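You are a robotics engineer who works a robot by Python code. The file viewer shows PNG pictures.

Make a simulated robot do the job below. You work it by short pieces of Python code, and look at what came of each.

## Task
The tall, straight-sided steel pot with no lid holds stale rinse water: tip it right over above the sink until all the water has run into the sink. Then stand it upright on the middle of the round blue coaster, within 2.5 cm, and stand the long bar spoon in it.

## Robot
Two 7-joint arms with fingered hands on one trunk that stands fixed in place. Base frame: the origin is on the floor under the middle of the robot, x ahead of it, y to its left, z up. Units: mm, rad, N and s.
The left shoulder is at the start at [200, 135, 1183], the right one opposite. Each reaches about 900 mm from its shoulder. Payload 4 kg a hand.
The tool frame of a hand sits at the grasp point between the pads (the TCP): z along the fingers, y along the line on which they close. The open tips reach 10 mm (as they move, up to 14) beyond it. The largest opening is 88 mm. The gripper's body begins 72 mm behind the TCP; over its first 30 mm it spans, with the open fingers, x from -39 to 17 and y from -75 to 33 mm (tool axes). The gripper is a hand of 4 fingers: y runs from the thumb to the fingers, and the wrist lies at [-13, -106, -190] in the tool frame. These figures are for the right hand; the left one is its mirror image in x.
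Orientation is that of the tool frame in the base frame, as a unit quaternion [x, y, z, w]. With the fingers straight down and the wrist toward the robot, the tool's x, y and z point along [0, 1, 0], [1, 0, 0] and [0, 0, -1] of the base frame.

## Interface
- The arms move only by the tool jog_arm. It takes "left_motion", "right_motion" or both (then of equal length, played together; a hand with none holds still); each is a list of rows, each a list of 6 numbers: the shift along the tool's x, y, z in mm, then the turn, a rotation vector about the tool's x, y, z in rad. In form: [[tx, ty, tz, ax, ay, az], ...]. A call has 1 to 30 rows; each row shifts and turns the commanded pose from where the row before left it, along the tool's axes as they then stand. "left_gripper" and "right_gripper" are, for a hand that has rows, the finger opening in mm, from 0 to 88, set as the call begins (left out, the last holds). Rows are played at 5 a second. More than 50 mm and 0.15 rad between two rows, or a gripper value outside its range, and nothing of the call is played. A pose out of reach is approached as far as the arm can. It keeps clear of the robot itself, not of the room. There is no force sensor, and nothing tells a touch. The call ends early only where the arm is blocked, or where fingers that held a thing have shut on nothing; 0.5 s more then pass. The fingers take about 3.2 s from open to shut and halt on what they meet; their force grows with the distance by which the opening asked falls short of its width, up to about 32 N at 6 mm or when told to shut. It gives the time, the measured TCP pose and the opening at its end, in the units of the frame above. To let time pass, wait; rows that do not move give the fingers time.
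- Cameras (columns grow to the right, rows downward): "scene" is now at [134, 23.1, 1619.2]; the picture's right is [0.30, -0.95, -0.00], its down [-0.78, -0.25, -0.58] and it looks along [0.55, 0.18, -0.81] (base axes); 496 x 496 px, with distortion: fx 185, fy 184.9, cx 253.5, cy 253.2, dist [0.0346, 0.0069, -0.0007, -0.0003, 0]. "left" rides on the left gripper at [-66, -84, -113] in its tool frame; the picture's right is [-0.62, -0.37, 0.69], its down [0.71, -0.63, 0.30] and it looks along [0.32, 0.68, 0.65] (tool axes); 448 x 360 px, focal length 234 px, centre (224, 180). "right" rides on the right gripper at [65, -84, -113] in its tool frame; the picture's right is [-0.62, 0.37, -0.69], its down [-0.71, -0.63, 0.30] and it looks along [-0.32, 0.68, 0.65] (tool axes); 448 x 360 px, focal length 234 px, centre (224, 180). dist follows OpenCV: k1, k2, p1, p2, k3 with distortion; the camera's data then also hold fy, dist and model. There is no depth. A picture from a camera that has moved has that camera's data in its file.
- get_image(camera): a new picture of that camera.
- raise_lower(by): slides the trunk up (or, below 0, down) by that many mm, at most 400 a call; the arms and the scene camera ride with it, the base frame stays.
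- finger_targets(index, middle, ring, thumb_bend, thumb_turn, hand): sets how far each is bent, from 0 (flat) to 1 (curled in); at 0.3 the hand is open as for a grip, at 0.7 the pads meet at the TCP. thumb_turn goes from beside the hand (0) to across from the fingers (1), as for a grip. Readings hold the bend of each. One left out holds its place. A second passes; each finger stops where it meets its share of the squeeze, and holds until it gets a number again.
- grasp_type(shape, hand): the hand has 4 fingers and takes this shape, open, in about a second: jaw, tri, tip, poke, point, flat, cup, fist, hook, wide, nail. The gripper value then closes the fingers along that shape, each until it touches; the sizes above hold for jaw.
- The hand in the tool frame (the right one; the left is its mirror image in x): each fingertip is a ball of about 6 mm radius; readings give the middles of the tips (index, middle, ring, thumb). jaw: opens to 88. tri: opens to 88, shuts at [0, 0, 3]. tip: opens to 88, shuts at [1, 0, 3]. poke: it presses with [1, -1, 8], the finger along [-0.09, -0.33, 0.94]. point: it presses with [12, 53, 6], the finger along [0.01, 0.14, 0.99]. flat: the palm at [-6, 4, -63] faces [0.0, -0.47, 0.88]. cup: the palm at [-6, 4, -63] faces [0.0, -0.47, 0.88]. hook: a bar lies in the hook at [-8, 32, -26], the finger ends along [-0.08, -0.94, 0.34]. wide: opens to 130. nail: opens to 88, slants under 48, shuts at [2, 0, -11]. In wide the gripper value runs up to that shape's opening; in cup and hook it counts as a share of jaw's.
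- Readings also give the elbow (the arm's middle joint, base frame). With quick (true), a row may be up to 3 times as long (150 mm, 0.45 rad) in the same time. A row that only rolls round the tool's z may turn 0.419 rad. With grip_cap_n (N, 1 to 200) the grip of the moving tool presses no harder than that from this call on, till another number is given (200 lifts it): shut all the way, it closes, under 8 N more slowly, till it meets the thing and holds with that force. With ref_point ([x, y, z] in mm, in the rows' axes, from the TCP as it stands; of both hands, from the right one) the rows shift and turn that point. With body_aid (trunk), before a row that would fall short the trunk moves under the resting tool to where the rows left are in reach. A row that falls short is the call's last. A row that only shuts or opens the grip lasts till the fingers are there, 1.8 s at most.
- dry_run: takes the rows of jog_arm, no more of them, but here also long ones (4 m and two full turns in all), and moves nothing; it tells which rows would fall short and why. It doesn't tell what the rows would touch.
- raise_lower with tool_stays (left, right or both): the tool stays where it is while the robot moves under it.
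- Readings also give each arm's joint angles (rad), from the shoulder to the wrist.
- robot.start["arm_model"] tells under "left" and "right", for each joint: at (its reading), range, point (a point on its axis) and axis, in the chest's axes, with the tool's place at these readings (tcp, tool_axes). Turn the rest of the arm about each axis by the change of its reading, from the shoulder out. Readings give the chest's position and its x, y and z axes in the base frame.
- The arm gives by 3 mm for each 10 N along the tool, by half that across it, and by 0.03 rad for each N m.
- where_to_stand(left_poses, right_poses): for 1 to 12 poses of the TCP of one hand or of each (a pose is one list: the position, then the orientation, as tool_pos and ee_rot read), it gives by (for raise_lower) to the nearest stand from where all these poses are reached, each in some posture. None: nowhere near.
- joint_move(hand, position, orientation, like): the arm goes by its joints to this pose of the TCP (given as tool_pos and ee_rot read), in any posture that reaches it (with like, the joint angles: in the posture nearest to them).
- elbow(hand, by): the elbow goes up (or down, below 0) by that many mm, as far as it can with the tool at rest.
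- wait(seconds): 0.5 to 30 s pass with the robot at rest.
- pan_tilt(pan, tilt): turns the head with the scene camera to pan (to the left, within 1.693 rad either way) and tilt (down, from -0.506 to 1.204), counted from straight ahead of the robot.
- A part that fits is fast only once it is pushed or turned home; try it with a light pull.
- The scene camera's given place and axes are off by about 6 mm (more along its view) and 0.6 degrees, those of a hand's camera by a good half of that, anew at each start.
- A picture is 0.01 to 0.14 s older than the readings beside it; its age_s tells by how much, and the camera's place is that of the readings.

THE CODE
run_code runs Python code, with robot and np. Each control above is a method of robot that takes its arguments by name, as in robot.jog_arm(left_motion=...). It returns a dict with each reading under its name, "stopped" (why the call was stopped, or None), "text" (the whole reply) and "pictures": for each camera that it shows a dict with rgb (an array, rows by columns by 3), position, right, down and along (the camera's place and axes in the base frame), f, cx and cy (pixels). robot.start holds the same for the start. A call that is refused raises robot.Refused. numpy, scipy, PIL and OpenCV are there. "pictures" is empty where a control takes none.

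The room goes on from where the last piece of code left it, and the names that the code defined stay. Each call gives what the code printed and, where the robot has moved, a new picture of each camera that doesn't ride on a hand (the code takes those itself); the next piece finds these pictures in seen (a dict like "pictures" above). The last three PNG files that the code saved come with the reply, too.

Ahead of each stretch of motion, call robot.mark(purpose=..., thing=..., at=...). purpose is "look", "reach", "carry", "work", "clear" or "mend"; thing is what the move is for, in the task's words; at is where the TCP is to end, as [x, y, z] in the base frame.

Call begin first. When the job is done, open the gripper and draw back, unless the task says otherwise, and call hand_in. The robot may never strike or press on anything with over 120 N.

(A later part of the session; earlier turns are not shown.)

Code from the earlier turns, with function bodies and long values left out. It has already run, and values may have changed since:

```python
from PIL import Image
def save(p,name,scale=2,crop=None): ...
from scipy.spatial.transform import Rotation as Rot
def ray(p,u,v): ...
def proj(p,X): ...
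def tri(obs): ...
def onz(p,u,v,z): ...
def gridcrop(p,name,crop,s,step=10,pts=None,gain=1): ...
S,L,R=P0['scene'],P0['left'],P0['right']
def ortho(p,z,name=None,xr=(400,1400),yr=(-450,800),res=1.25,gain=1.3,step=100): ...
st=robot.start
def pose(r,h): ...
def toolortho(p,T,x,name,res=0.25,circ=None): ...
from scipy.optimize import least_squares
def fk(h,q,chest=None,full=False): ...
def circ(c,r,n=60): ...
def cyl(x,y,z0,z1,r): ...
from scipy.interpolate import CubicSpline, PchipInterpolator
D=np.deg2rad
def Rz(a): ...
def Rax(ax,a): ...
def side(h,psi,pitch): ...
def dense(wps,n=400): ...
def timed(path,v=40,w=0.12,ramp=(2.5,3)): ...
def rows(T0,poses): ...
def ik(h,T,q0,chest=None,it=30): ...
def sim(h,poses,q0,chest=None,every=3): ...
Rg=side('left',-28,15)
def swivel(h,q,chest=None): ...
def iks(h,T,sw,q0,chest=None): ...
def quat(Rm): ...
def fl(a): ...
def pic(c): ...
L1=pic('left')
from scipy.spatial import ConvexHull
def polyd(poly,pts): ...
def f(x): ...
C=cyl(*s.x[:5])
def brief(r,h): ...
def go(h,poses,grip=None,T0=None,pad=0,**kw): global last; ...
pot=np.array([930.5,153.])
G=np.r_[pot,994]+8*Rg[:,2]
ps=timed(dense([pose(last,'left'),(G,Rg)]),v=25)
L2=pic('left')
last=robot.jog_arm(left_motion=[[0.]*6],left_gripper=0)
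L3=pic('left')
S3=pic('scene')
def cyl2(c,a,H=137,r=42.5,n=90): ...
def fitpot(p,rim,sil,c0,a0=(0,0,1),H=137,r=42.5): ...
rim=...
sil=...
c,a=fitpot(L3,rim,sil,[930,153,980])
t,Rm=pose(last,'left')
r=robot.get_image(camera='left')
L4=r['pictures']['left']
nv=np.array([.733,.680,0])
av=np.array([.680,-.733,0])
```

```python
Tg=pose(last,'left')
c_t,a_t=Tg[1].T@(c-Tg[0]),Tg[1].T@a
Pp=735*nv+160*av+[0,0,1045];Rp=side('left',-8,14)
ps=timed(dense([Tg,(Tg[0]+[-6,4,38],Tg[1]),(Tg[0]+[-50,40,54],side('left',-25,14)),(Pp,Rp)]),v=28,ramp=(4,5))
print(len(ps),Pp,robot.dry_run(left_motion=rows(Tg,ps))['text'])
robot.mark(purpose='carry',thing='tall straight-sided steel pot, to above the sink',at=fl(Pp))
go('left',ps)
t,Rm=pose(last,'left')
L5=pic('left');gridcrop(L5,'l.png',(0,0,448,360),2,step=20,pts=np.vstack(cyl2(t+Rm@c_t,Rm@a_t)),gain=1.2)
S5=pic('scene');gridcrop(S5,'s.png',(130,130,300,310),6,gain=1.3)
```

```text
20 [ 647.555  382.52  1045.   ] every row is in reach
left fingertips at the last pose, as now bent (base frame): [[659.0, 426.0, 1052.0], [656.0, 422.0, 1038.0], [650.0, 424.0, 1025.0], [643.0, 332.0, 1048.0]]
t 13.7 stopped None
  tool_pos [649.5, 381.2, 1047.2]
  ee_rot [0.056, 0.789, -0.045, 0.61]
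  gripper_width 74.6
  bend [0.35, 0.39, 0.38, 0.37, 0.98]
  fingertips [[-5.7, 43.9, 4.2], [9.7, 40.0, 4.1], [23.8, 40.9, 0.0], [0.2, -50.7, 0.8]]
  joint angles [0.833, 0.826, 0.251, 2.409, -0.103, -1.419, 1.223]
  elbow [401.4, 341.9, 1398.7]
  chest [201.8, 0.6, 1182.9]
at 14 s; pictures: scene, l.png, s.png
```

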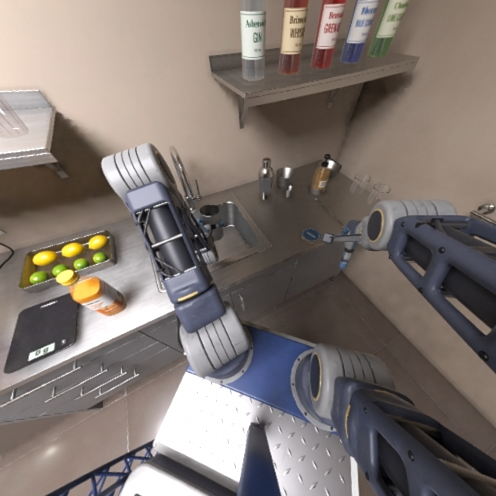

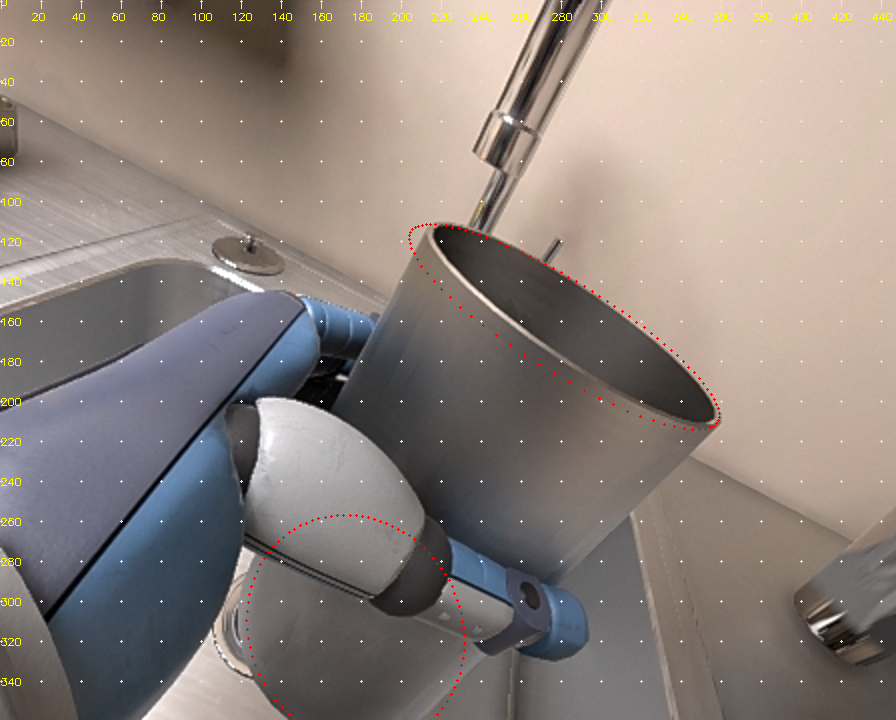

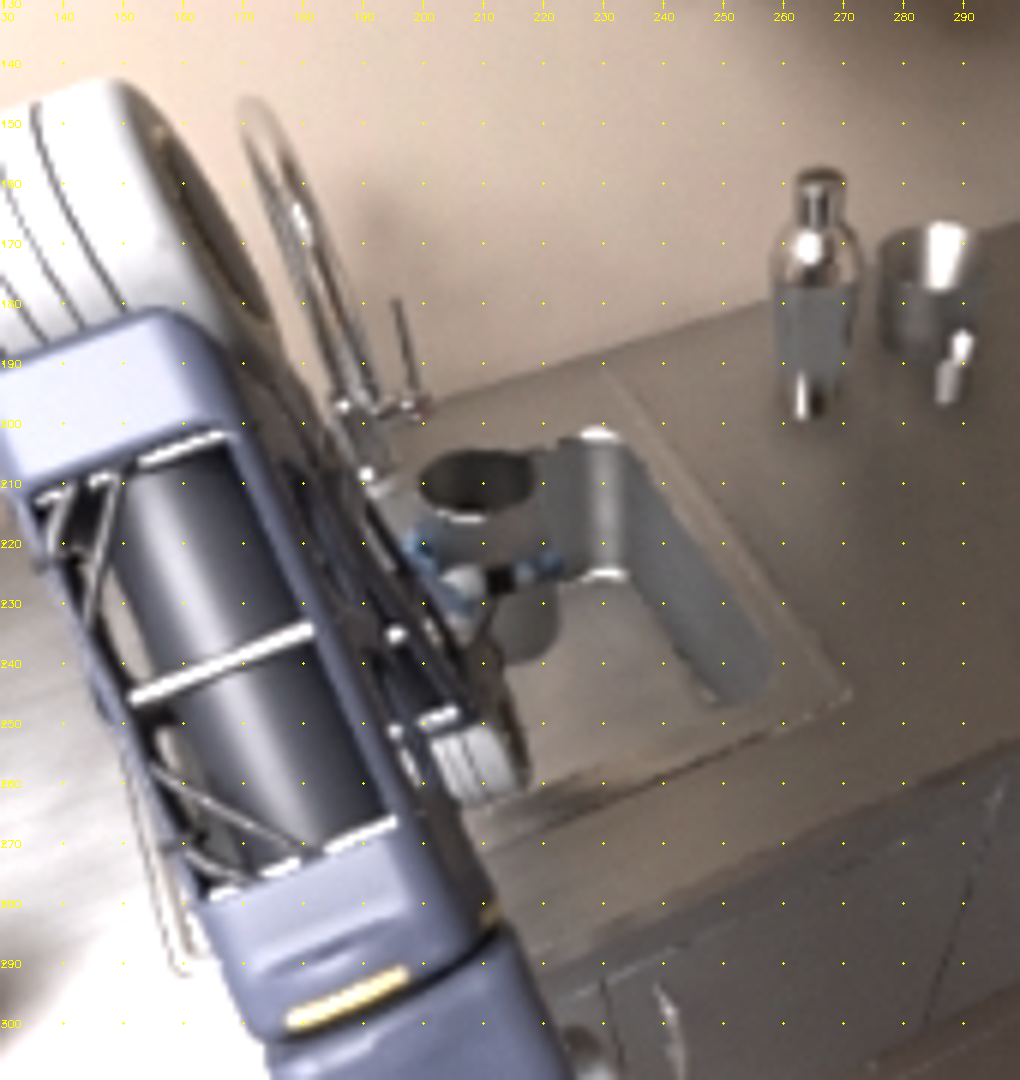

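```python
rim=np.array([(429,235),(440,222),(470,226),(520,246),(600,291),(660,340),(705,390),(720,418),(700,426),(640,406),(570,368),(500,318),(450,272)])/2-.5
sil=np.array([(400,290),(365,355),(340,400),(255,572),(246,620),(255,675),(285,717),(680,463),(630,510),(570,572),(470,667),(412,718)])/2-.5
c,a=fitpot(L5,rim,sil,t+Rm@c_t,Rm@a_t,r=42);print(c,a);c_t,a_t=Rm.T@(c-t),Rm.T@a;print(c_t,a_t)
o,d=ray(L5,247,80);print(o,[(n,(o+d*(n-o@nv)/(d@nv)).round(),round((n-o@nv)/(d@nv)*(d@L5['along'])*27/234)) for n in (780,820,860,900)])
Tp=pose(last,'left')
fa=Tp[1]@np.array([0,.6025,.798]);print('forearm',fa)
ax=np.array([np.cos(D(30)),np.sin(D(30)),-0.13])
def pourpose(th):
    Rn=Rax(ax,D(th))@Tp[1]
    p=Tp[0]+av*np.interp(th,[0,60,100,170],[0,-18,-8,25])+np.array([0,0,np.interp(th,[0,60,100,170],[0,-25,-25,-5])])
    return p,Rn
q=last['left_joint angles'];sp=np.array([668,486,1130])
for th in range(0,171,17):
    p,Rn=pourpose(th);top,bot=cyl2(p+Rn@c_t,Rn@a_t);lip=top[top[:,2].argmin()];cam=p+Rn@[-66,-84,-113];wr=p+Rn@[13,-106,-190]
    print(th,'tilt',np.rad2deg(np.arccos((Rn@a_t)[2])).round(),'lip n,a,z',round(lip@nv),round(lip@av),round(lip[2]),'cam',round(cam@nv),round(cam@av),round(cam[2]),'wr',wr.round(),'spout d',np.linalg.norm(np.vstack([top,bot])-sp,axis=1).min().round())
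print(robot.dry_run(left_motion=rows(Tp,[pourpose(th) for th in range(10,171,10)]))['text'])
```

```text
rms 1.36
[ 640.6734534   375.88118728 1038.0260674 ] [0.08066194 0.01220236 0.99666682]
[10.90179356 -6.50405411 -5.40434178] [-0.98431077  0.02095356 -0.17519492]
[ 545.1  312.8 1140.3] [(780, array([ 656.,  440., 1123.]), 18), (820, array([ 682.,  471., 1119.]), 22), (860, array([ 708.,  501., 1114.]), 26), (900, array([ 735.,  532., 1110.]), 31)]
forearm [ 0.85062133  0.48507006 -0.20238738]
0 tilt 5.0 lip n,a,z 764 188 1103 cam 612 143 1140 wr [ 449.  303. 1083.] spout d 73.0
17 tilt 19.0 lip n,a,z 725 215 1082 cam 606 159 1127 wr [ 449.  304. 1085.] spout d 84.0
34 tilt 36.0 lip n,a,z 716 218 1056 cam 601 172 1108 wr [ 449.  303. 1085.] spout d 98.0
51 tilt 53.0 lip n,a,z 713 216 1028 cam 595 181 1084 wr [ 450.  300. 1084.] spout d 114.0
68 tilt 69.0 lip n,a,z 710 212 1004 cam 591 188 1060 wr [ 455.  293. 1083.] spout d 118.0
85 tilt 86.0 lip n,a,z 709 207 984 cam 587 195 1038 wr [ 463.  281. 1083.] spout d 94.0
102 tilt 103.0 lip n,a,z 713 198 969 cam 585 195 1017 wr [ 470.  269. 1081.] spout d 74.0
119 tilt 120.0 lip n,a,z 714 188 963 cam 585 193 1001 wr [ 479.  256. 1080.] spout d 63.0
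136 tilt 137.0 lip n,a,z 723 177 962 cam 586 185 990 wr [ 487.  244. 1077.] spout d 64.0
153 tilt 153.0 lip n,a,z 732 167 967 cam 589 174 984 wr [ 493.  234. 1073.] spout d 63.0
170 tilt 167.0 lip n,a,z 752 173 977 cam 594 160 984 wr [ 498.  227. 1068.] spout d 72.0
every row is in reach
left fingertips at the last pose, as now bent (base frame): [[708.0, 351.0, 1037.0], [705.0, 353.0, 1052.0], [705.0, 350.0, 1066.0], [619.0, 384.0, 1043.0]]
at 14 s; pictures: scene
```

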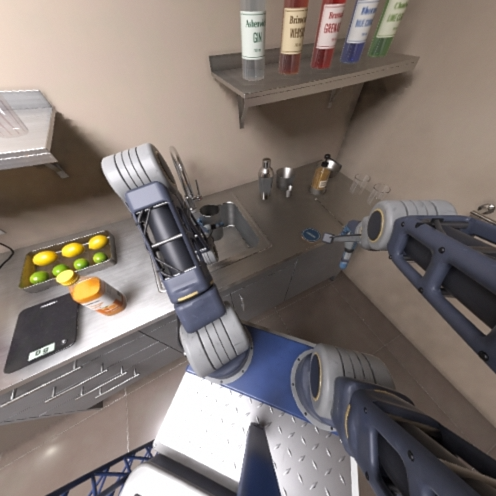

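```python
def pourpose(th):
    Rn=Rax(ax,D(th))@Tp[1];k=[0,60,100,170]
    g=lambda v:float(PchipInterpolator(k,v)(th))
    return Tp[0]+av*g([0,-28,-16,22])+nv*g([0,16,16,5])+np.array([0,0,g([0,-28,-28,-10])]),Rn
robot.mark(purpose='work',thing='tip the pot right over above the sink',at=fl(pourpose(170)[0]))
th1=np.cumsum([2,4,6,6,6,5,5,4,4,3,3,3,3,3,3,3,3,3,3,2,2,2])
go('left',[pourpose(x) for x in th1])
La=pic('left');Sa=pic('scene')
th2=78+np.cumsum([2,2,3,3,3,3,4,4,5,6,7,8,8,8,8,7,6,3,2])
if not last['stopped']:
    go('left',[pourpose(x) for x in th2],T0=pourpose(78))
    last=robot.wait(seconds=2)
Lb=pic('left');Sb=pic('scene')
Image.fromarray(np.hstack([La['rgb'],Lb['rgb']])).resize((1792,720),Image.LANCZOS).save('l.png')
Image.fromarray(np.hstack([Sa['rgb'][170:300,160:290],Sb['rgb'][170:300,160:290]])).resize((1560,780),Image.LANCZOS).save('s.png')
```

```text
t 18.5 stopped None
  tool_pos [643.8, 410.8, 1018.8]
  ee_rot [0.423, 0.823, 0.326, 0.192]
  gripper_width 75.2
  bend [0.35, 0.39, 0.39, 0.37, 0.97]
  fingertips [[-5.9, 42.5, 4.2], [8.8, 39.5, 4.9], [22.7, 39.9, 3.0], [-1.4, -51.2, 0.4]]
  joint angles [0.428, 0.827, -0.159, 2.365, 0.044, -1.457, 0.161]
  elbow [460.3, 262.0, 1399.5]
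  chest [201.9, 0.5, 1182.9]
t 24.3 stopped None
  tool_pos [666.6, 368.8, 1036.7]
  ee_rot [0.605, 0.403, 0.565, -0.391]
  gripper_width 75.2
  bend [0.35, 0.39, 0.39, 0.37, 0.97]
  fingertips [[-5.9, 42.5, 4.2], [8.8, 39.5, 4.9], [23.2, 40.6, 1.7], [-1.4, -50.7, 0.3]]
  joint angles [-0.187, 0.995, -0.543, 2.34, 0.349, -1.459, -1.091]
  elbow [515.6, 94.7, 1355.6]
  chest [201.9, 0.3, 1182.9]
at 26 s; pictures: scene, l.png, s.png
```

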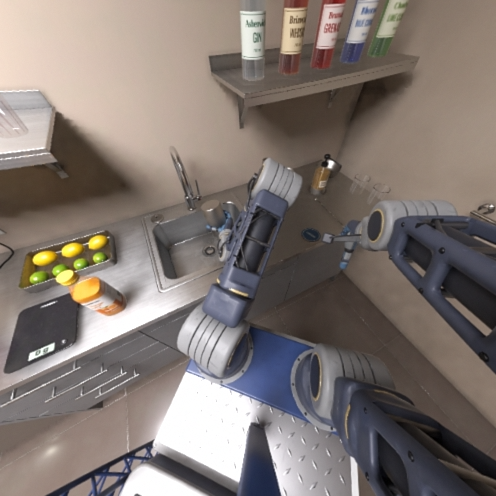

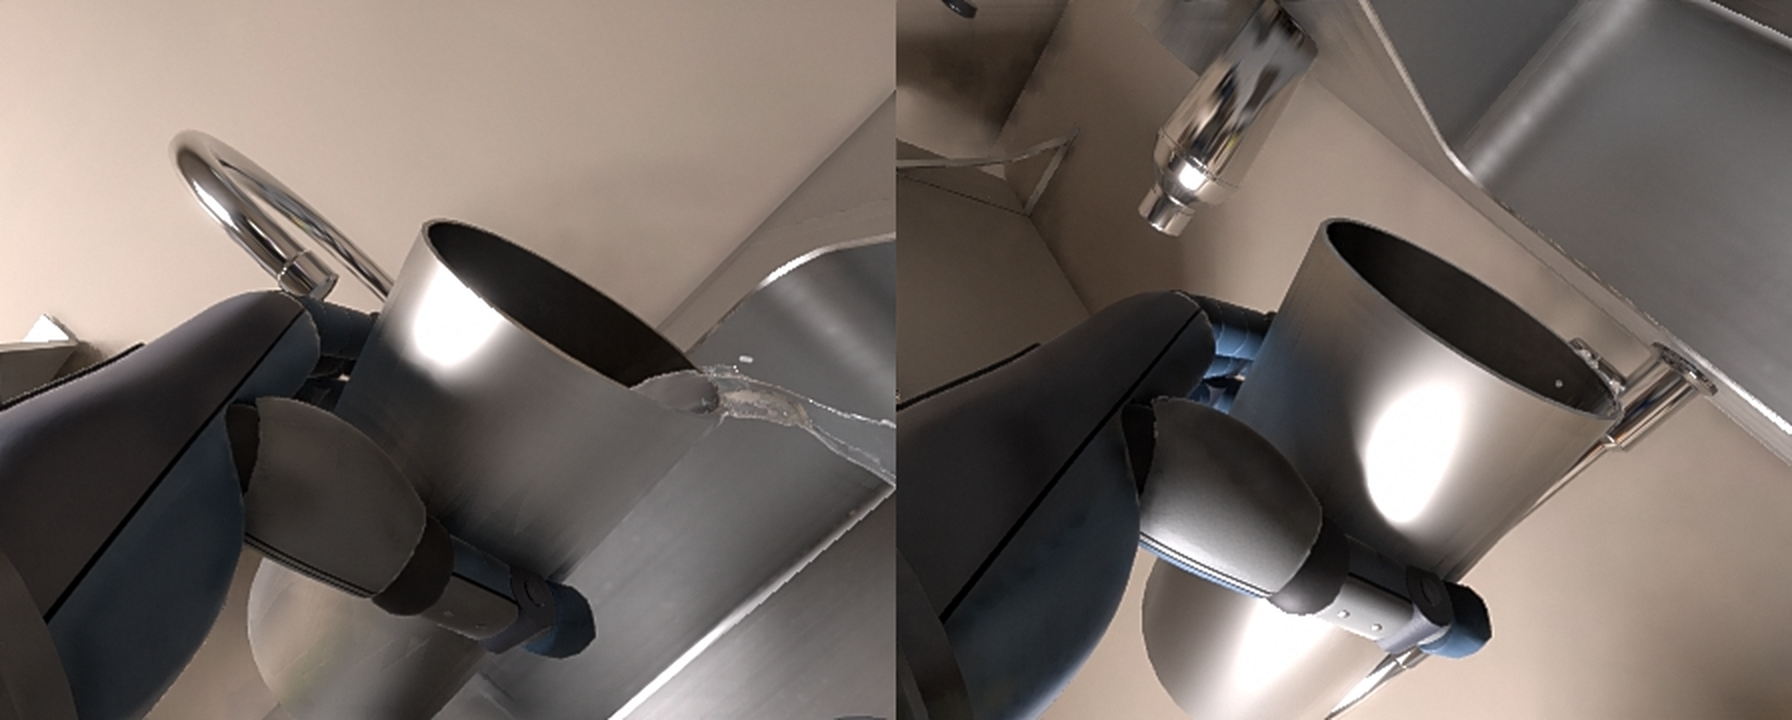

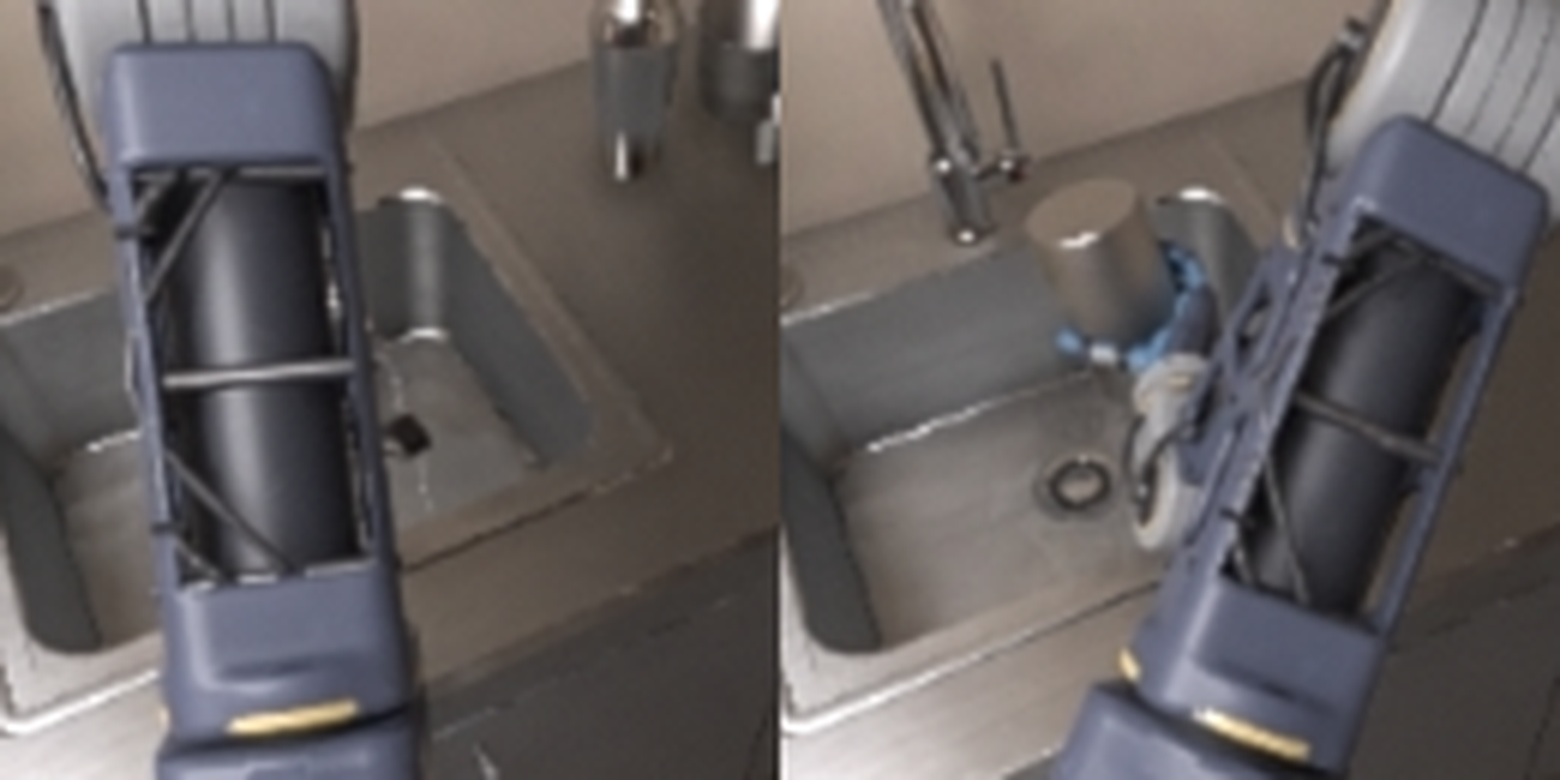

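```python
Lc=pic('left');t,Rm=pose(last,'left');print('tilt',np.rad2deg(np.arccos((Rm@a_t)[2])))
gridcrop(Lc,'l.png',(110,60,448,360),3,step=20,pts=np.vstack(cyl2(t+Rm@c_t,Rm@a_t,r=42)),gain=1.4)
def camtool(p,T): return {k:(T[1].T@(p[k]-T[0]) if k=='position' else T[1].T@p[k]) for k in ('position','right','down','along')}
CT={'left':camtool(L,pose(st,'left')),'right':camtool(R,pose(st,'right'))}
def vcam(h,T):
    c=CT[h];return dict(position=T[0]+T[1]@c['position'],right=T[1]@c['right'],down=T[1]@c['down'],along=T[1]@c['along'],f=233.7,cx=224,cy=180)
def upright(psi):
    R0=side('left',psi,10);a=R0@a_t;v=np.cross(a,[0,0,1]);return Rot.from_rotvec(v).as_matrix()@R0
co=np.array([822.5,-58.,917])
for psi in (-45,-55,-65):
  for off in ([-40,80,50],[-50,110,50],[0,0,30]):
    Rc=upright(psi);p=co+off+[0,0,68.5]-Rc@c_t
    print(psi,off,proj(vcam('left',(p,Rc)),np.array([co,co+[47,0,0],[925,-240,912],[875,-298,912],[1120,-42,912]])).round().tolist())
gridcrop(L,'s.png',(360,10,435,72),14,gain=1.2,pts=np.vstack([circ(co,47),circ(co-[0,0,6],47)]))
```

```text
tilt 166.7644589461072
-45 [-40, 80, 50] [[243.0, 343.0], [252.0, 305.0], [372.0, 356.0], [430.0, 432.0], [266.0, 209.0]]
-45 [-50, 110, 50] [[270.0, 352.0], [275.0, 313.0], [390.0, 362.0], [449.0, 437.0], [278.0, 215.0]]
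-45 [0, 0, 30] [[163.0, 318.0], [188.0, 278.0], [335.0, 340.0], [394.0, 426.0], [235.0, 187.0]]
-55 [-40, 80, 50] [[239.0, 326.0], [243.0, 289.0], [347.0, 315.0], [396.0, 370.0], [243.0, 192.0]]
-55 [-50, 110, 50] [[264.0, 330.0], [264.0, 293.0], [361.0, 318.0], [409.0, 371.0], [255.0, 197.0]]
-55 [0, 0, 30] [[163.0, 318.0], [181.0, 274.0], [318.0, 308.0], [371.0, 372.0], [212.0, 174.0]]
-65 [-40, 80, 50] [[234.0, 311.0], [232.0, 275.0], [325.0, 283.0], [366.0, 324.0], [220.0, 177.0]]
-65 [-50, 110, 50] [[256.0, 310.0], [252.0, 275.0], [336.0, 284.0], [377.0, 322.0], [232.0, 181.0]]
-65 [0, 0, 30] [[163.0, 318.0], [174.0, 271.0], [301.0, 282.0], [349.0, 331.0], [188.0, 162.0]]
at 26 s; pictures: l.png, s.png
```

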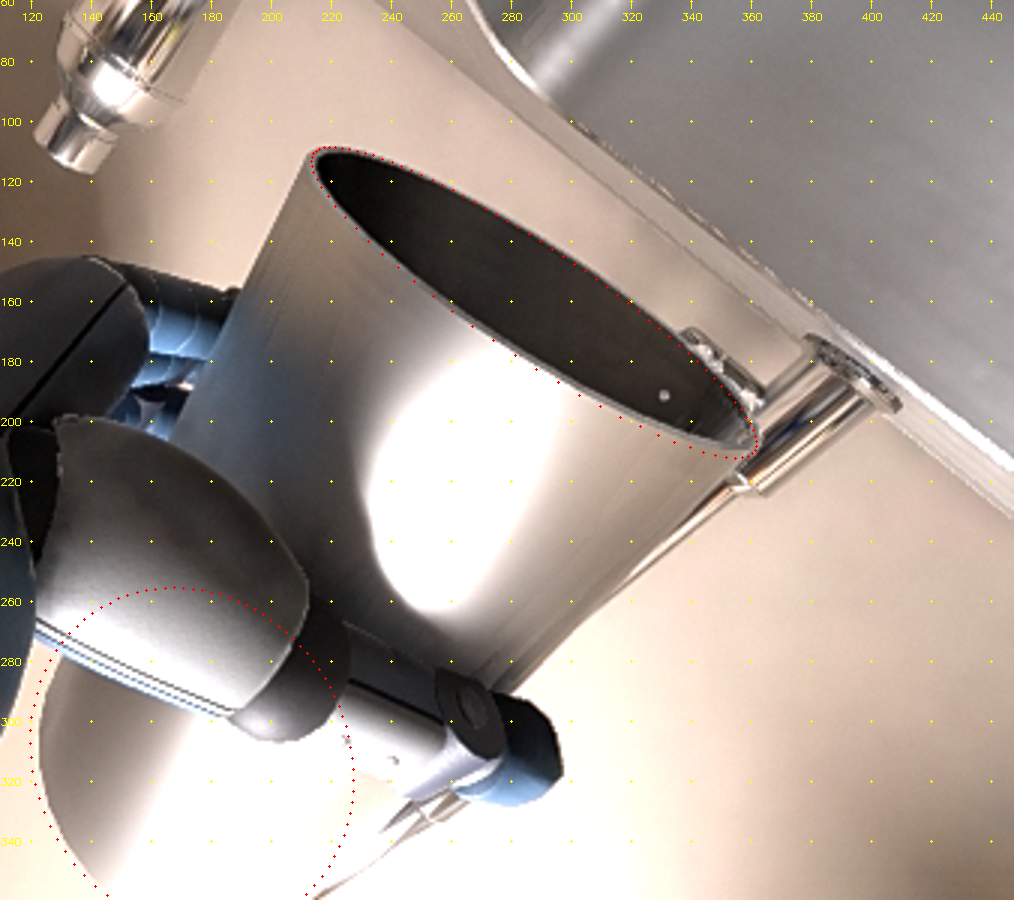

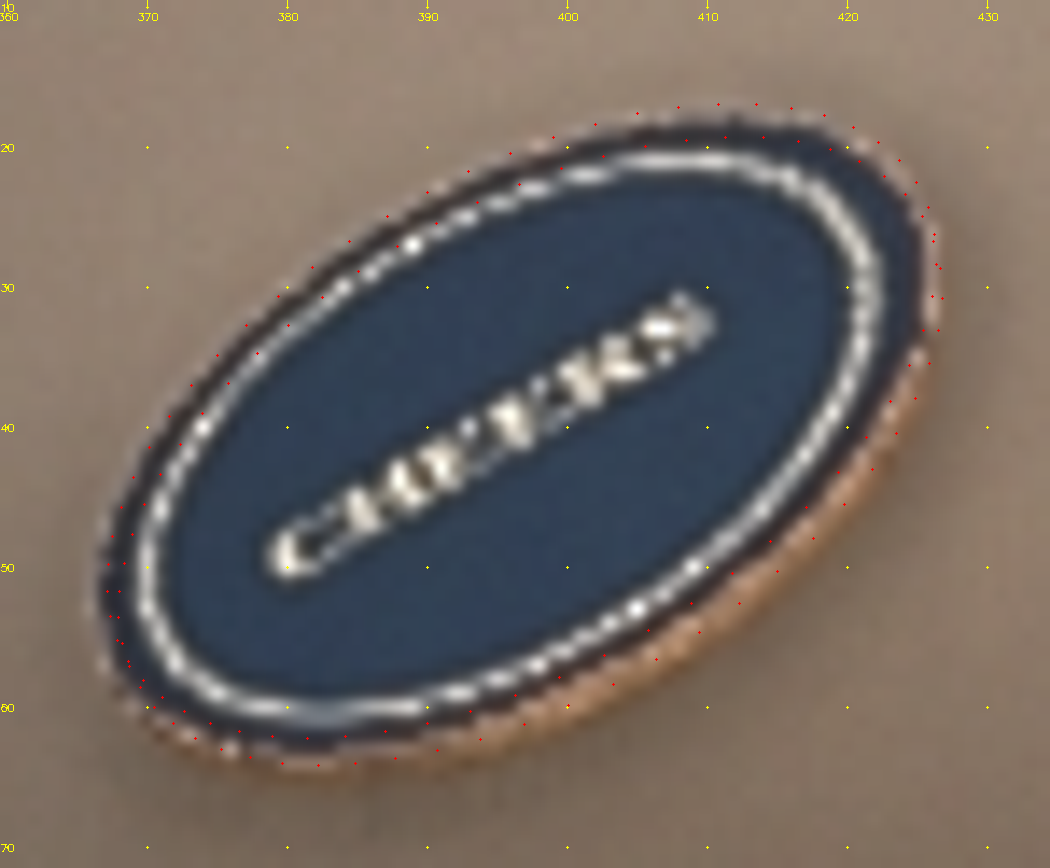

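```python
Rc=upright(-58);Ph=co+[-58,125,50]+[0,0,68.5]-Rc@c_t
T0=pose(last,'left')
path=[]
for s in np.linspace(0,1,300):
    th=170*(1-s); b=np.clip((s-0.5)/0.5,0,1); b=b*b*(2-b) if b<1 else 1
    p,Rn=pourpose(max(th,0))
    Rn=Rot.from_rotvec(b*Rot.from_matrix(Rc@Tp[1].T).as_rotvec()).as_matrix()@Rn
    p=np.array([T0[0][0],T0[0][1],1040.])
    path.append((p*(1-b)+Ph*b,Rn))
path[0]=T0
ps=timed(path,v=38,w=0.135,ramp=(2.5,3.5));print(len(ps))
for p,Rn in ps[::2]:
    al=np.vstack(cyl2(p+Rn@c_t,Rn@a_t));print(p.round(),al[:,2].min().round(),np.linalg.norm(al-[700,492,1114],axis=1).min().round(),(p+Rn@[-66,-84,-113]).round())
dr=robot.dry_run(left_motion=rows(T0,ps)[:30]);print(dr['text'])
if 'every row' in dr['text']:
    robot.mark(purpose='carry',thing='tall straight-sided steel pot, onto the round blue coaster',at=fl(co+[0,0,68.5]-Rc@c_t))
    go('left',ps)
    t,Rm=pose(last,'left')
    L6=pic('left');gridcrop(L6,'l.png',(110,90,448,360),4,step=20,pts=np.vstack(cyl2(t+Rm@c_t,Rm@a_t,r=42)+(circ(co,47),)),gain=1.2)
```

```text
27
[ 666.  369. 1040.] 974.0 74.0 [545. 291. 982.]
[ 666.  369. 1040.] 971.0 68.0 [553. 277. 985.]
[ 666.  369. 1040.] 969.0 64.0 [563. 262. 994.]
[ 666.  369. 1040.] 972.0 64.0 [ 572.  250. 1007.]
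[ 666.  369. 1040.] 980.0 67.0 [ 580.  241. 1023.]
[ 666.  369. 1040.] 991.0 74.0 [ 586.  236. 1042.]
[ 667.  367. 1040.] 988.0 87.0 [ 588.  235. 1062.]
[ 676.  342. 1040.] 971.0 108.0 [ 588.  220. 1081.]
[ 692.  296. 1041.] 961.0 145.0 [ 588.  194. 1097.]
[ 711.  241. 1042.] 955.0 200.0 [ 592.  168. 1110.]
[ 732.  183. 1043.] 954.0 265.0 [ 602.  144. 1119.]
[ 752.  125. 1044.] 958.0 336.0 [ 620.  123. 1125.]
[ 769.   78. 1045.] 964.0 377.0 [ 640.  108. 1128.]
[ 774.   64. 1045.] 967.0 387.0 [ 648.  103. 1128.]
every row is in reach
left fingertips at the last pose, as now bent (base frame): [[813.0, 83.0, 1052.0], [809.0, 82.0, 1037.0], [808.0, 88.0, 1023.0], [731.0, 36.0, 1046.0]]
t 32.1 stopped None
  tool_pos [773.1, 64.0, 1045.8]
  ee_rot [0.381, 0.667, -0.304, 0.564]
  gripper_width 75.5
  bend [0.35, 0.39, 0.38, 0.37, 0.97]
  fingertips [[-5.0, 44.0, 3.8], [8.8, 39.5, 4.9], [23.2, 40.6, 1.7], [0.0, -51.1, 1.1]]
  joint angles [0.428, 0.953, 0.396, 2.11, -0.513, -1.18, 1.22]
  elbow [492.7, 252.3, 1364.6]
  chest [202.0, 0.4, 1182.9]
at 32 s; pictures: scene, l.png
```

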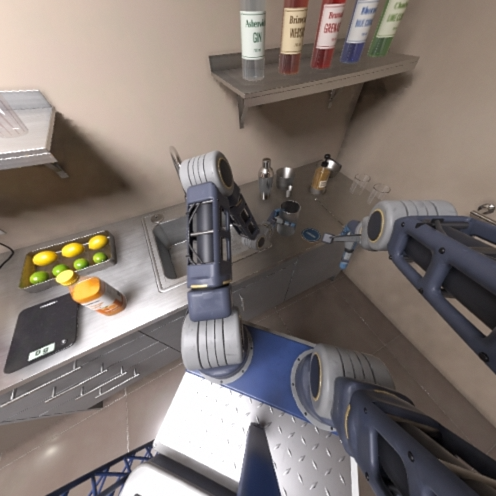

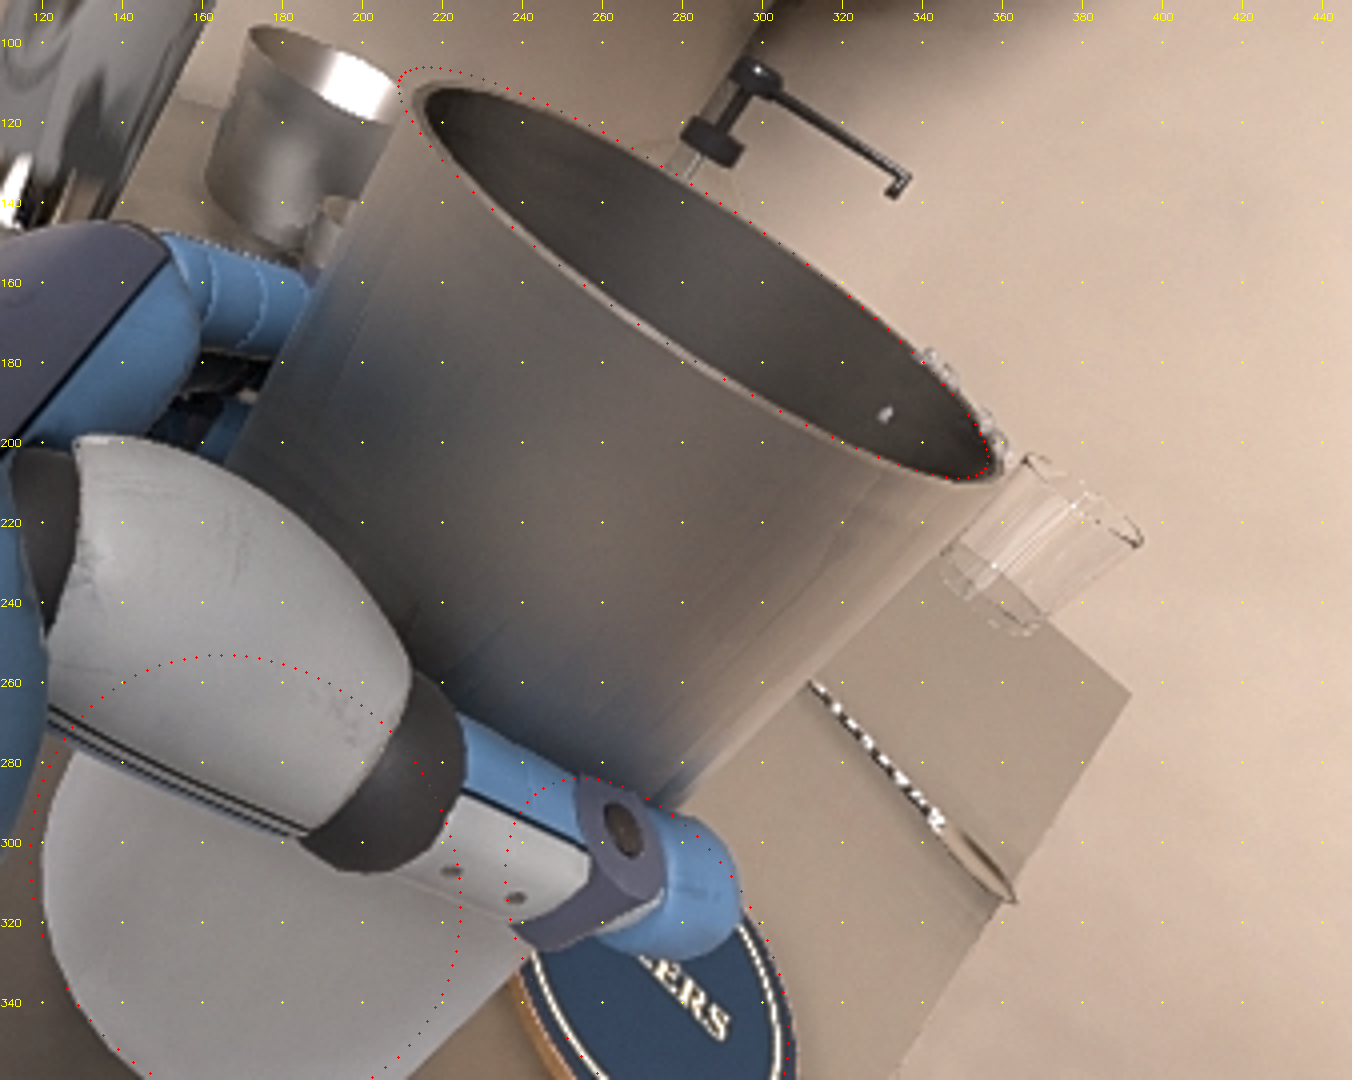

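```python
cv=lambda a:np.array(a)/4-.5+[110,90]
rim=cv([(412,105),(425,84),(470,82),(550,109),(650,160),(750,229),(850,305),(930,375),(1000,470),(960,485),(880,462),(780,416),(650,340),(520,246),(445,170)])
sil=cv([(360,200),(300,325),(240,447),(68,760),(41,870),(60,975),(105,1040),(155,1078),(900,582),(800,682),(700,786),(520,965),(415,1075)])
t,Rm=pose(last,'left');V=vcam('left',(t,Rm));print(V['position'],L6['position'],V['along'],L6['along'],V['right'],L6['right'])
c,a=fitpot(V,rim,sil,t+Rm@c_t,Rm@a_t,r=42);print(c,a);c_t,a_t=Rm.T@(c-t),Rm.T@a;print(c_t,a_t)
print(fitpot(L6,rim,sil,t+Rm@c_t,Rm@a_t,r=42))
ring6=cv([(535,955),(552,998),(580,1045),(606,1077),(740,926),(762,970),(775,1020),(777,1070)])
ring0=np.array([(147,590),(165,490),(250,362),(413,245),(560,183),(700,160),(820,188),(868,280),(832,412),(720,550),(560,655),(400,712),(280,714),(180,670)])/14-.5+[360,10]
def f(x): return np.r_[polyd(proj(L6,circ(x[:3],x[3],120)),ring6),polyd(proj(L,circ(x[:3],x[3],120)),ring0)]
s=least_squares(f,[822,-58,917,41]);print('coaster',s.x,s.fun.round(1))
print('bowl tip',tri([(L6,363.7,315),(R,229,161.5)]),onz(L6,363.7,315,917))
print('neck',tri([(L6,346,298.5),(R,226.3,150.5)]),onz(L6,346,298.5,917),onz(L6,312,260.3,915))
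print('far tip',tri([(L,297.5,22.5),(L1,423.5,324.5),(L2,409,326)]))
print('wall corner',onz(L6,392,262.7,910),onz(L6,392,262.7,910)@av,onz(L6,392,262.7,910)@nv,onz(L6,333,359,910)@nv,'glass',onz(L6,357,238,910))
```

```text
[ 646.92217501  102.067426   1127.94516151] [ 647.9  101.9 1128.5] [ 0.89643743 -0.13392905 -0.42258485] [ 0.8974 -0.1364 -0.4197] [ 0.09378741 -0.87436158  0.47626404] [ 0.0909 -0.8735  0.4783]
rms 0.91
[ 762.06269685   64.85459851 1034.26661301] [8.84346163e-03 3.53250056e-04 9.99960833e-01]
[12.30080779 -9.21985975 -4.38813498] [-0.98402887  0.03192596 -0.17512258]
rms 0.91
(array([ 763.25029927,   64.29168538, 1035.22466235]), array([0.00601028, 0.00241955, 0.99997901]))
coaster [810.92122227 -49.06340065 928.45622922  40.2432323 ] [-0.8 -0.3  0.4  1.2 -1.8 -0.9 -0.2  1.5  0.2  0.5  0.9  0.4  0.2  0.3
  0.3 -0.7 -0.9 -0.6 -0.5 -0.2 -0.3  0.1]
bowl tip (array([ 902.1, -232.2,  921.8]), [2.3, 2.3]) [ 904.26611803 -237.07812608  917.        ]
neck (array([ 918.8, -204.7,  924.2]), [4.1, 4.1]) [ 921.49372769 -210.72001912  917.        ] [ 979.27002267 -162.91813501  915.        ]
far tip (array([1115. ,  -38.4,  918.2]), [3.7, 2.5, 1.4])
wall corner [1155.21509549 -480.46883575  910.        ] 1137.7299215371816 520.053856688186 497.9094474757211 glass [1190.67354096 -381.28967093  910.        ]
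at 32 s; pictures: none, as the robot has not moved
```

```python
b0=np.array([905,-236,915.5]);b1=np.array([1118,-41,915.5]);sv=(b1-b0)/np.linalg.norm(b1-b0);print(np.linalg.norm(b1-b0),sv)
def spR(phi,sv=sv):
    z=sv*np.sin(D(phi))+np.array([0,0,-np.cos(D(phi))]);x=sv*np.cos(D(phi))+np.array([0,0,np.sin(D(phi))])
    return np.stack([x,np.cross(z,x),z],1)
TR=pose(last,'right')
for phi,s_ in [(20,120),(20,135),(25,140),(25,150),(30,150),(30,160),(30,168),(35,165),(35,175),(35,183),(40,185),(40,195)]:
    Rs=spR(phi);p=b0+s_*sv-Rs@[1,0,3];w=p+Rs@[-13,-106,-190]
    ps=timed(dense([TR,(p+[-15,0,60],Rs),(p,Rs)]))
    print(phi,s_,w.round(),np.linalg.norm(w-[201,-135,1183]).round(),robot.dry_run(right_motion=rows(TR,ps))['text'].split('\n')[0][:300])
```

```text
288.7801932266131 [0.73758521 0.67525407 0.        ]
20 120 [ 864. -130. 1092.] 669.0 every row is in reach
20 135 [ 875. -120. 1092.] 680.0 every row is in reach
25 140 [ 867. -127. 1085.] 673.0 every row is in reach
25 150 [ 875. -120. 1085.] 681.0 every row is in reach
30 150 [ 864. -130. 1076.] 672.0 every row is in reach
30 160 [ 871. -123. 1076.] 679.0 every row is in reach
30 168 [ 877. -118. 1076.] 685.0 every row is in reach
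35 165 [ 865. -129. 1066.] 674.0 every row is in reach
35 175 [ 872. -122. 1066.] 682.0 every row is in reach
35 183 [ 878. -117. 1066.] 688.0 right hand would fall short: row 19 (row 19: the arm is stretched; short by 5.0 mm and 0.0 rad; the last pose is in reach with the trunk moved by -50.0 mm; with body_aid the robot looks for a place from which the rows are in reach)
40 185 [ 870. -124. 1054.] 682.0 every row is in reach
40 195 [ 878. -117. 1054.] 689.0 right hand would fall short: row 20 (row 20: the arm is stretched; short by 10.0 mm and 0.0 rad; the last pose is in reach with the trunk moved by -50.0 mm; with body_aid the robot looks for a place from which the rows are in reach)
at 32 s; pictures: scene
```

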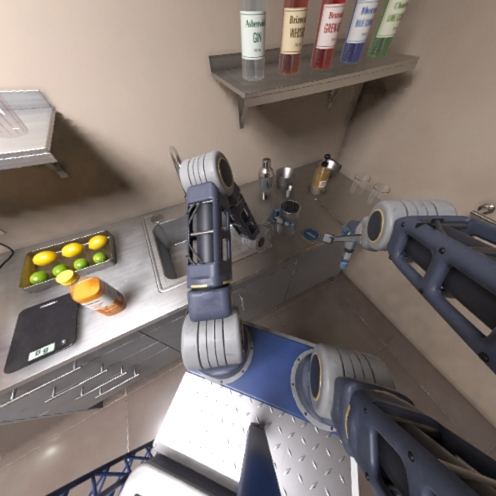

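```python
robot.mark(purpose='reach',thing='long bar spoon',at=fl(b0+162*sv))
last=robot.grasp_type(shape='tip',hand='right');brief(last,'right')
R1=pic('right');t,Rm=pose(last,'right')
gridcrop(R1,'r.png',(140,100,448,340),4,step=20,gain=1.5,pts=np.array(last['right_fingertips'])@Rm.T+t)
S7=pic('scene');gridcrop(S7,'s.png',(315,195,405,285),10,gain=1.6)
```

```text
t 33.0 stopped None
  tool_pos [481.9, -106.7, 1232.4]
  ee_rot [0.707, 0.707, 0.0, -0.001]
  gripper_width 88.0
  bend [0.3, 0.92, 0.91, 0.33, 0.97]
  fingertips [[1.4, 49.0, 1.4], [-7.5, -2.4, -38.0], [-20.6, -6.2, -40.8], [-0.1, -50.2, 1.2]]
  joint angles [-0.099, -0.471, -0.005, 2.464, -0.122, 0.51, 0.18]
  elbow [67.8, -146.5, 1521.0]
  chest [202.0, 0.3, 1182.9]
at 33 s; pictures: scene, r.png, s.png
```

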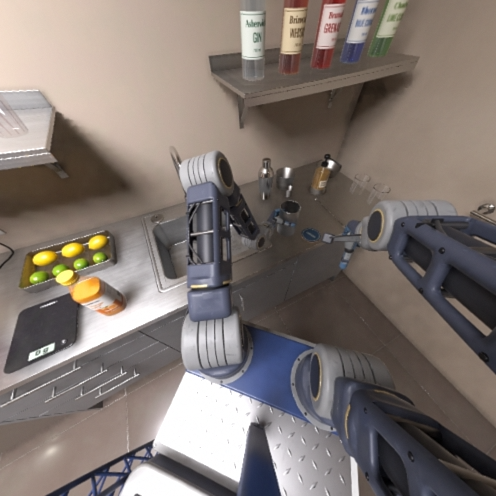

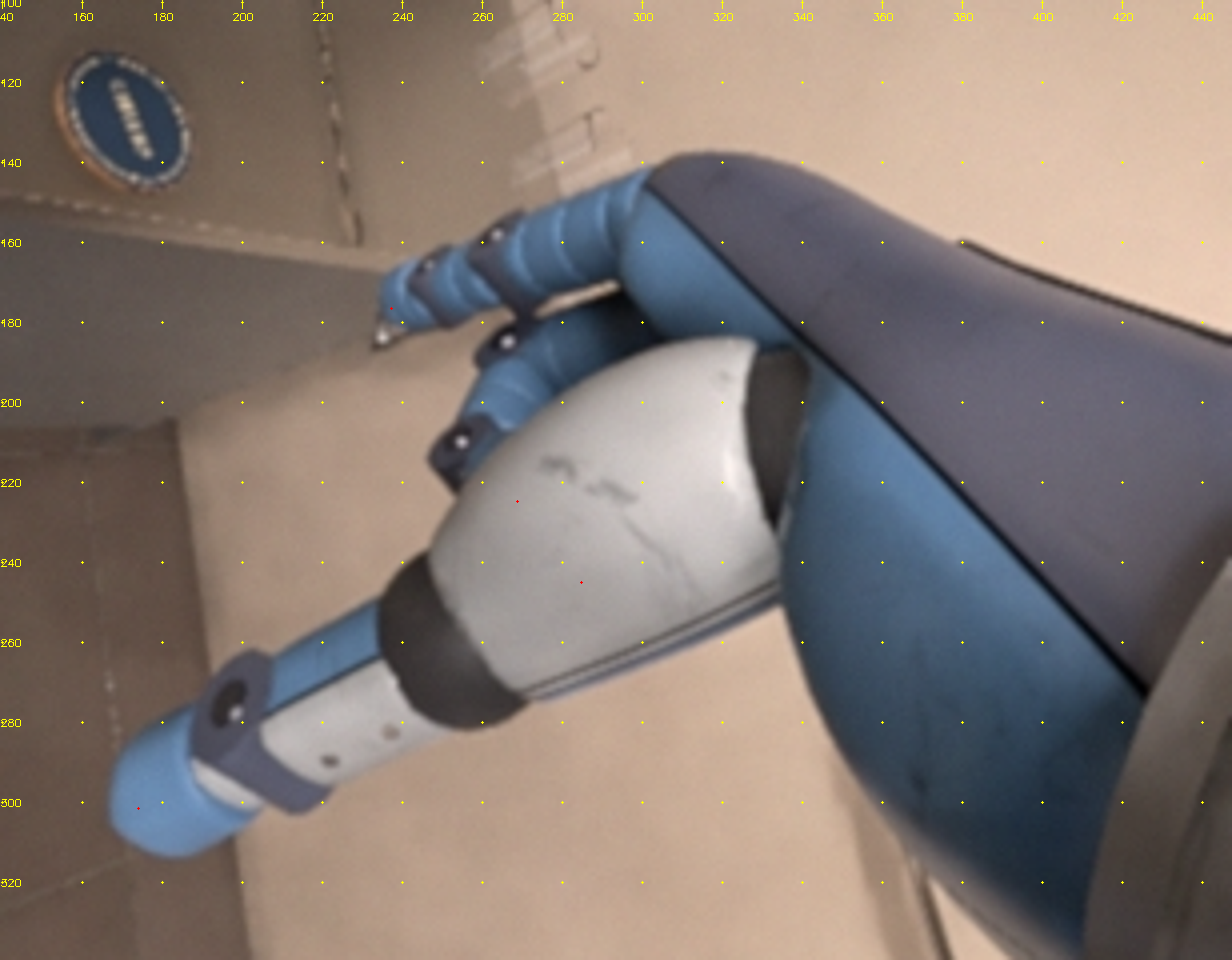

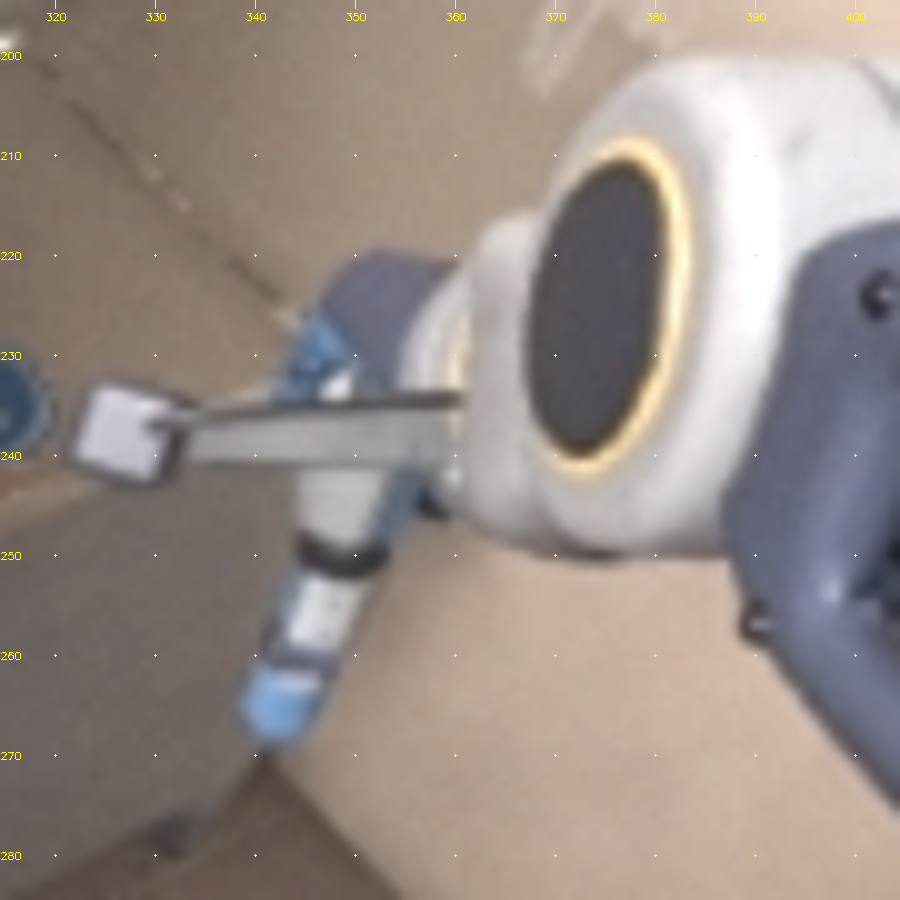

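```python
VT=vcam('right',(np.zeros(3),np.eye(3)));print(VT)
def onx(u,v,x):
    o,d=ray(VT,u,v);return (o+d*(x-o[0])/d[0]).round(1)
print('mid PIP',onx(265.5,184.5,-1),'DIP',onx(254,209.5,-1.5),'idx PIP',onx(263.5,158,10),'DIP',onx(246.5,165,8),'thumb IP',onx(197,275,8))
for phi in (25,30,35,40):
    d=np.array([-np.sin(D(phi)),0,np.cos(D(phi))])
    k=onx(265.5,184.5,-1);k2=onx(254,209.5,-1.5)
    print(phi,'tip',np.array([1,0,3])@d+6,'ring',np.array([-22.5,0,max(k[2],k2[2])-2])@d+8,'palm corner',np.array([-39,0,-42])@d)
```

```text
{'position': array([  65.55543799,  -83.55543799, -109.78931338]), 'right': array([-0.61962079,  0.36832079, -0.69299876]), 'down': array([-0.7143292 , -0.6306708 ,  0.30338228]), 'along': array([-0.32542587,  0.68302587,  0.65387493]), 'f': 233.7, 'cx': 224, 'cy': 180}
mid PIP [ -1.   25.5 -30.3] DIP [ -1.5   4.6 -28.1] idx PIP [ 10.   39.6 -32. ] DIP [  8.   45.2 -13.5] thumb IP [  8.  -42.9 -19.1]
25 tip 8.29630509936925 ring -9.770953500637429 palm corner -21.582814847652017
30 tip 8.098076211353316 ring -6.817364653911609 palm corner -16.873066958946428
35 tip 7.88387969651593 ring -3.751006715200118 palm corner -12.03490484244686
40 tip 7.655345719670395 ring -0.5952165199341071 palm corner -7.105149833222046
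at 33 s; pictures: none, as the robot has not moved
```

```python
Rs=spR(33);Ps=b0+166*sv-Rs@[1,0,3]
TR=pose(last,'right')
ps=timed(dense([TR,(Ps+[-110,0,125],Rot.from_rotvec(0.1*Rot.from_matrix(TR[1]@Rs.T).as_rotvec()).as_matrix()@Rs),(Ps+[-10,0,50],Rs)]),v=45)
dr=robot.dry_run(right_motion=rows(TR,ps));print(len(ps),dr['text'])
sim('right',ps,last['right_joint angles'])
if 'every row' in dr['text']:
    go('right',ps,grip=24)
    R2=pic('right');t,Rm=pose(last,'right');T2=(t,Rm);tips2=np.array(last['right_fingertips'])
    gridcrop(R2,'r.png',(0,0,448,360),3,step=20,gain=1.2,pts=np.vstack([tips2@Rm.T+t,[b0+s*sv for s in range(0,291,10)]]))
    L7=pic('left');gridcrop(L7,'l.png',(250,100,448,360),4,step=20,gain=1.2,pts=np.vstack([tips2@Rm.T+t,[b0+s*sv for s in range(0,291,10)]]))
```

```text
17 every row is in reach
right fingertips at the last pose, as now bent (base frame): [[1050.0, -160.0, 968.0], [994.0, -141.0, 997.0], [981.0, -147.0, 992.0], [982.0, -88.0, 968.0]]
0 [ 490. -107. 1230.] [-0.09 -0.44 -0.01  2.46 -0.12  0.48  0.19] err 0.0 elb [  80. -147. 1524.] wr [ 384. -120. 1420.]
3 [ 594. -114. 1199.] [-0.   -0.1   0.02  2.32 -0.12  0.23  0.35] err 0.0 elb [ 200. -135. 1545.] wr [ 477. -129. 1381.]
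6 [ 711. -120. 1151.] [-0.09  0.25 -0.1   2.09 -0.42  0.06  0.87] err 0.0 elb [ 326. -128. 1522.] wr [ 580. -135. 1325.]
9 [ 824. -124. 1095.] [-0.15  0.6  -0.2   1.78 -0.3  -0.01  1.04] err 0.0 elb [ 431. -107. 1460.] wr [ 681. -134. 1259.]
12 [ 933. -126. 1032.] [-0.15  0.95 -0.23  1.34 -0.15  0.06  1.18] err 0.0 elb [ 512.  -97. 1363.] wr [ 780. -128. 1187.]
15 [1010. -126.  972.] [-0.1   1.3  -0.23  0.78 -0.1   0.26  1.24] err 0.0 elb [ 556. -109. 1243.] wr [ 855. -125. 1124.]
16 [1016. -126.  967.] [-0.09  1.34 -0.22  0.71 -0.1   0.29  1.24] err 0.0 elb [ 558. -111. 1231.] wr [ 860. -124. 1120.]
t 37.5 stopped None
  tool_pos [1014.3, -127.1, 970.4]
  ee_rot [0.894, 0.348, 0.265, -0.102]
  gripper_width 23.4
  bend [0.59, 0.93, 0.95, 0.6, 1.0]
  fingertips [[0.3, 18.1, 3.2], [-7.4, -3.0, -39.5], [-21.5, -6.4, -46.0], [0.2, -18.7, 2.5]]
  joint angles [-0.108, 1.316, -0.272, 0.756, 0.009, 0.271, 1.169]
  elbow [558.2, -106.3, 1238.4]
  chest [202.3, 0.2, 1182.7]
at 38 s; pictures: scene, r.png, l.png
```

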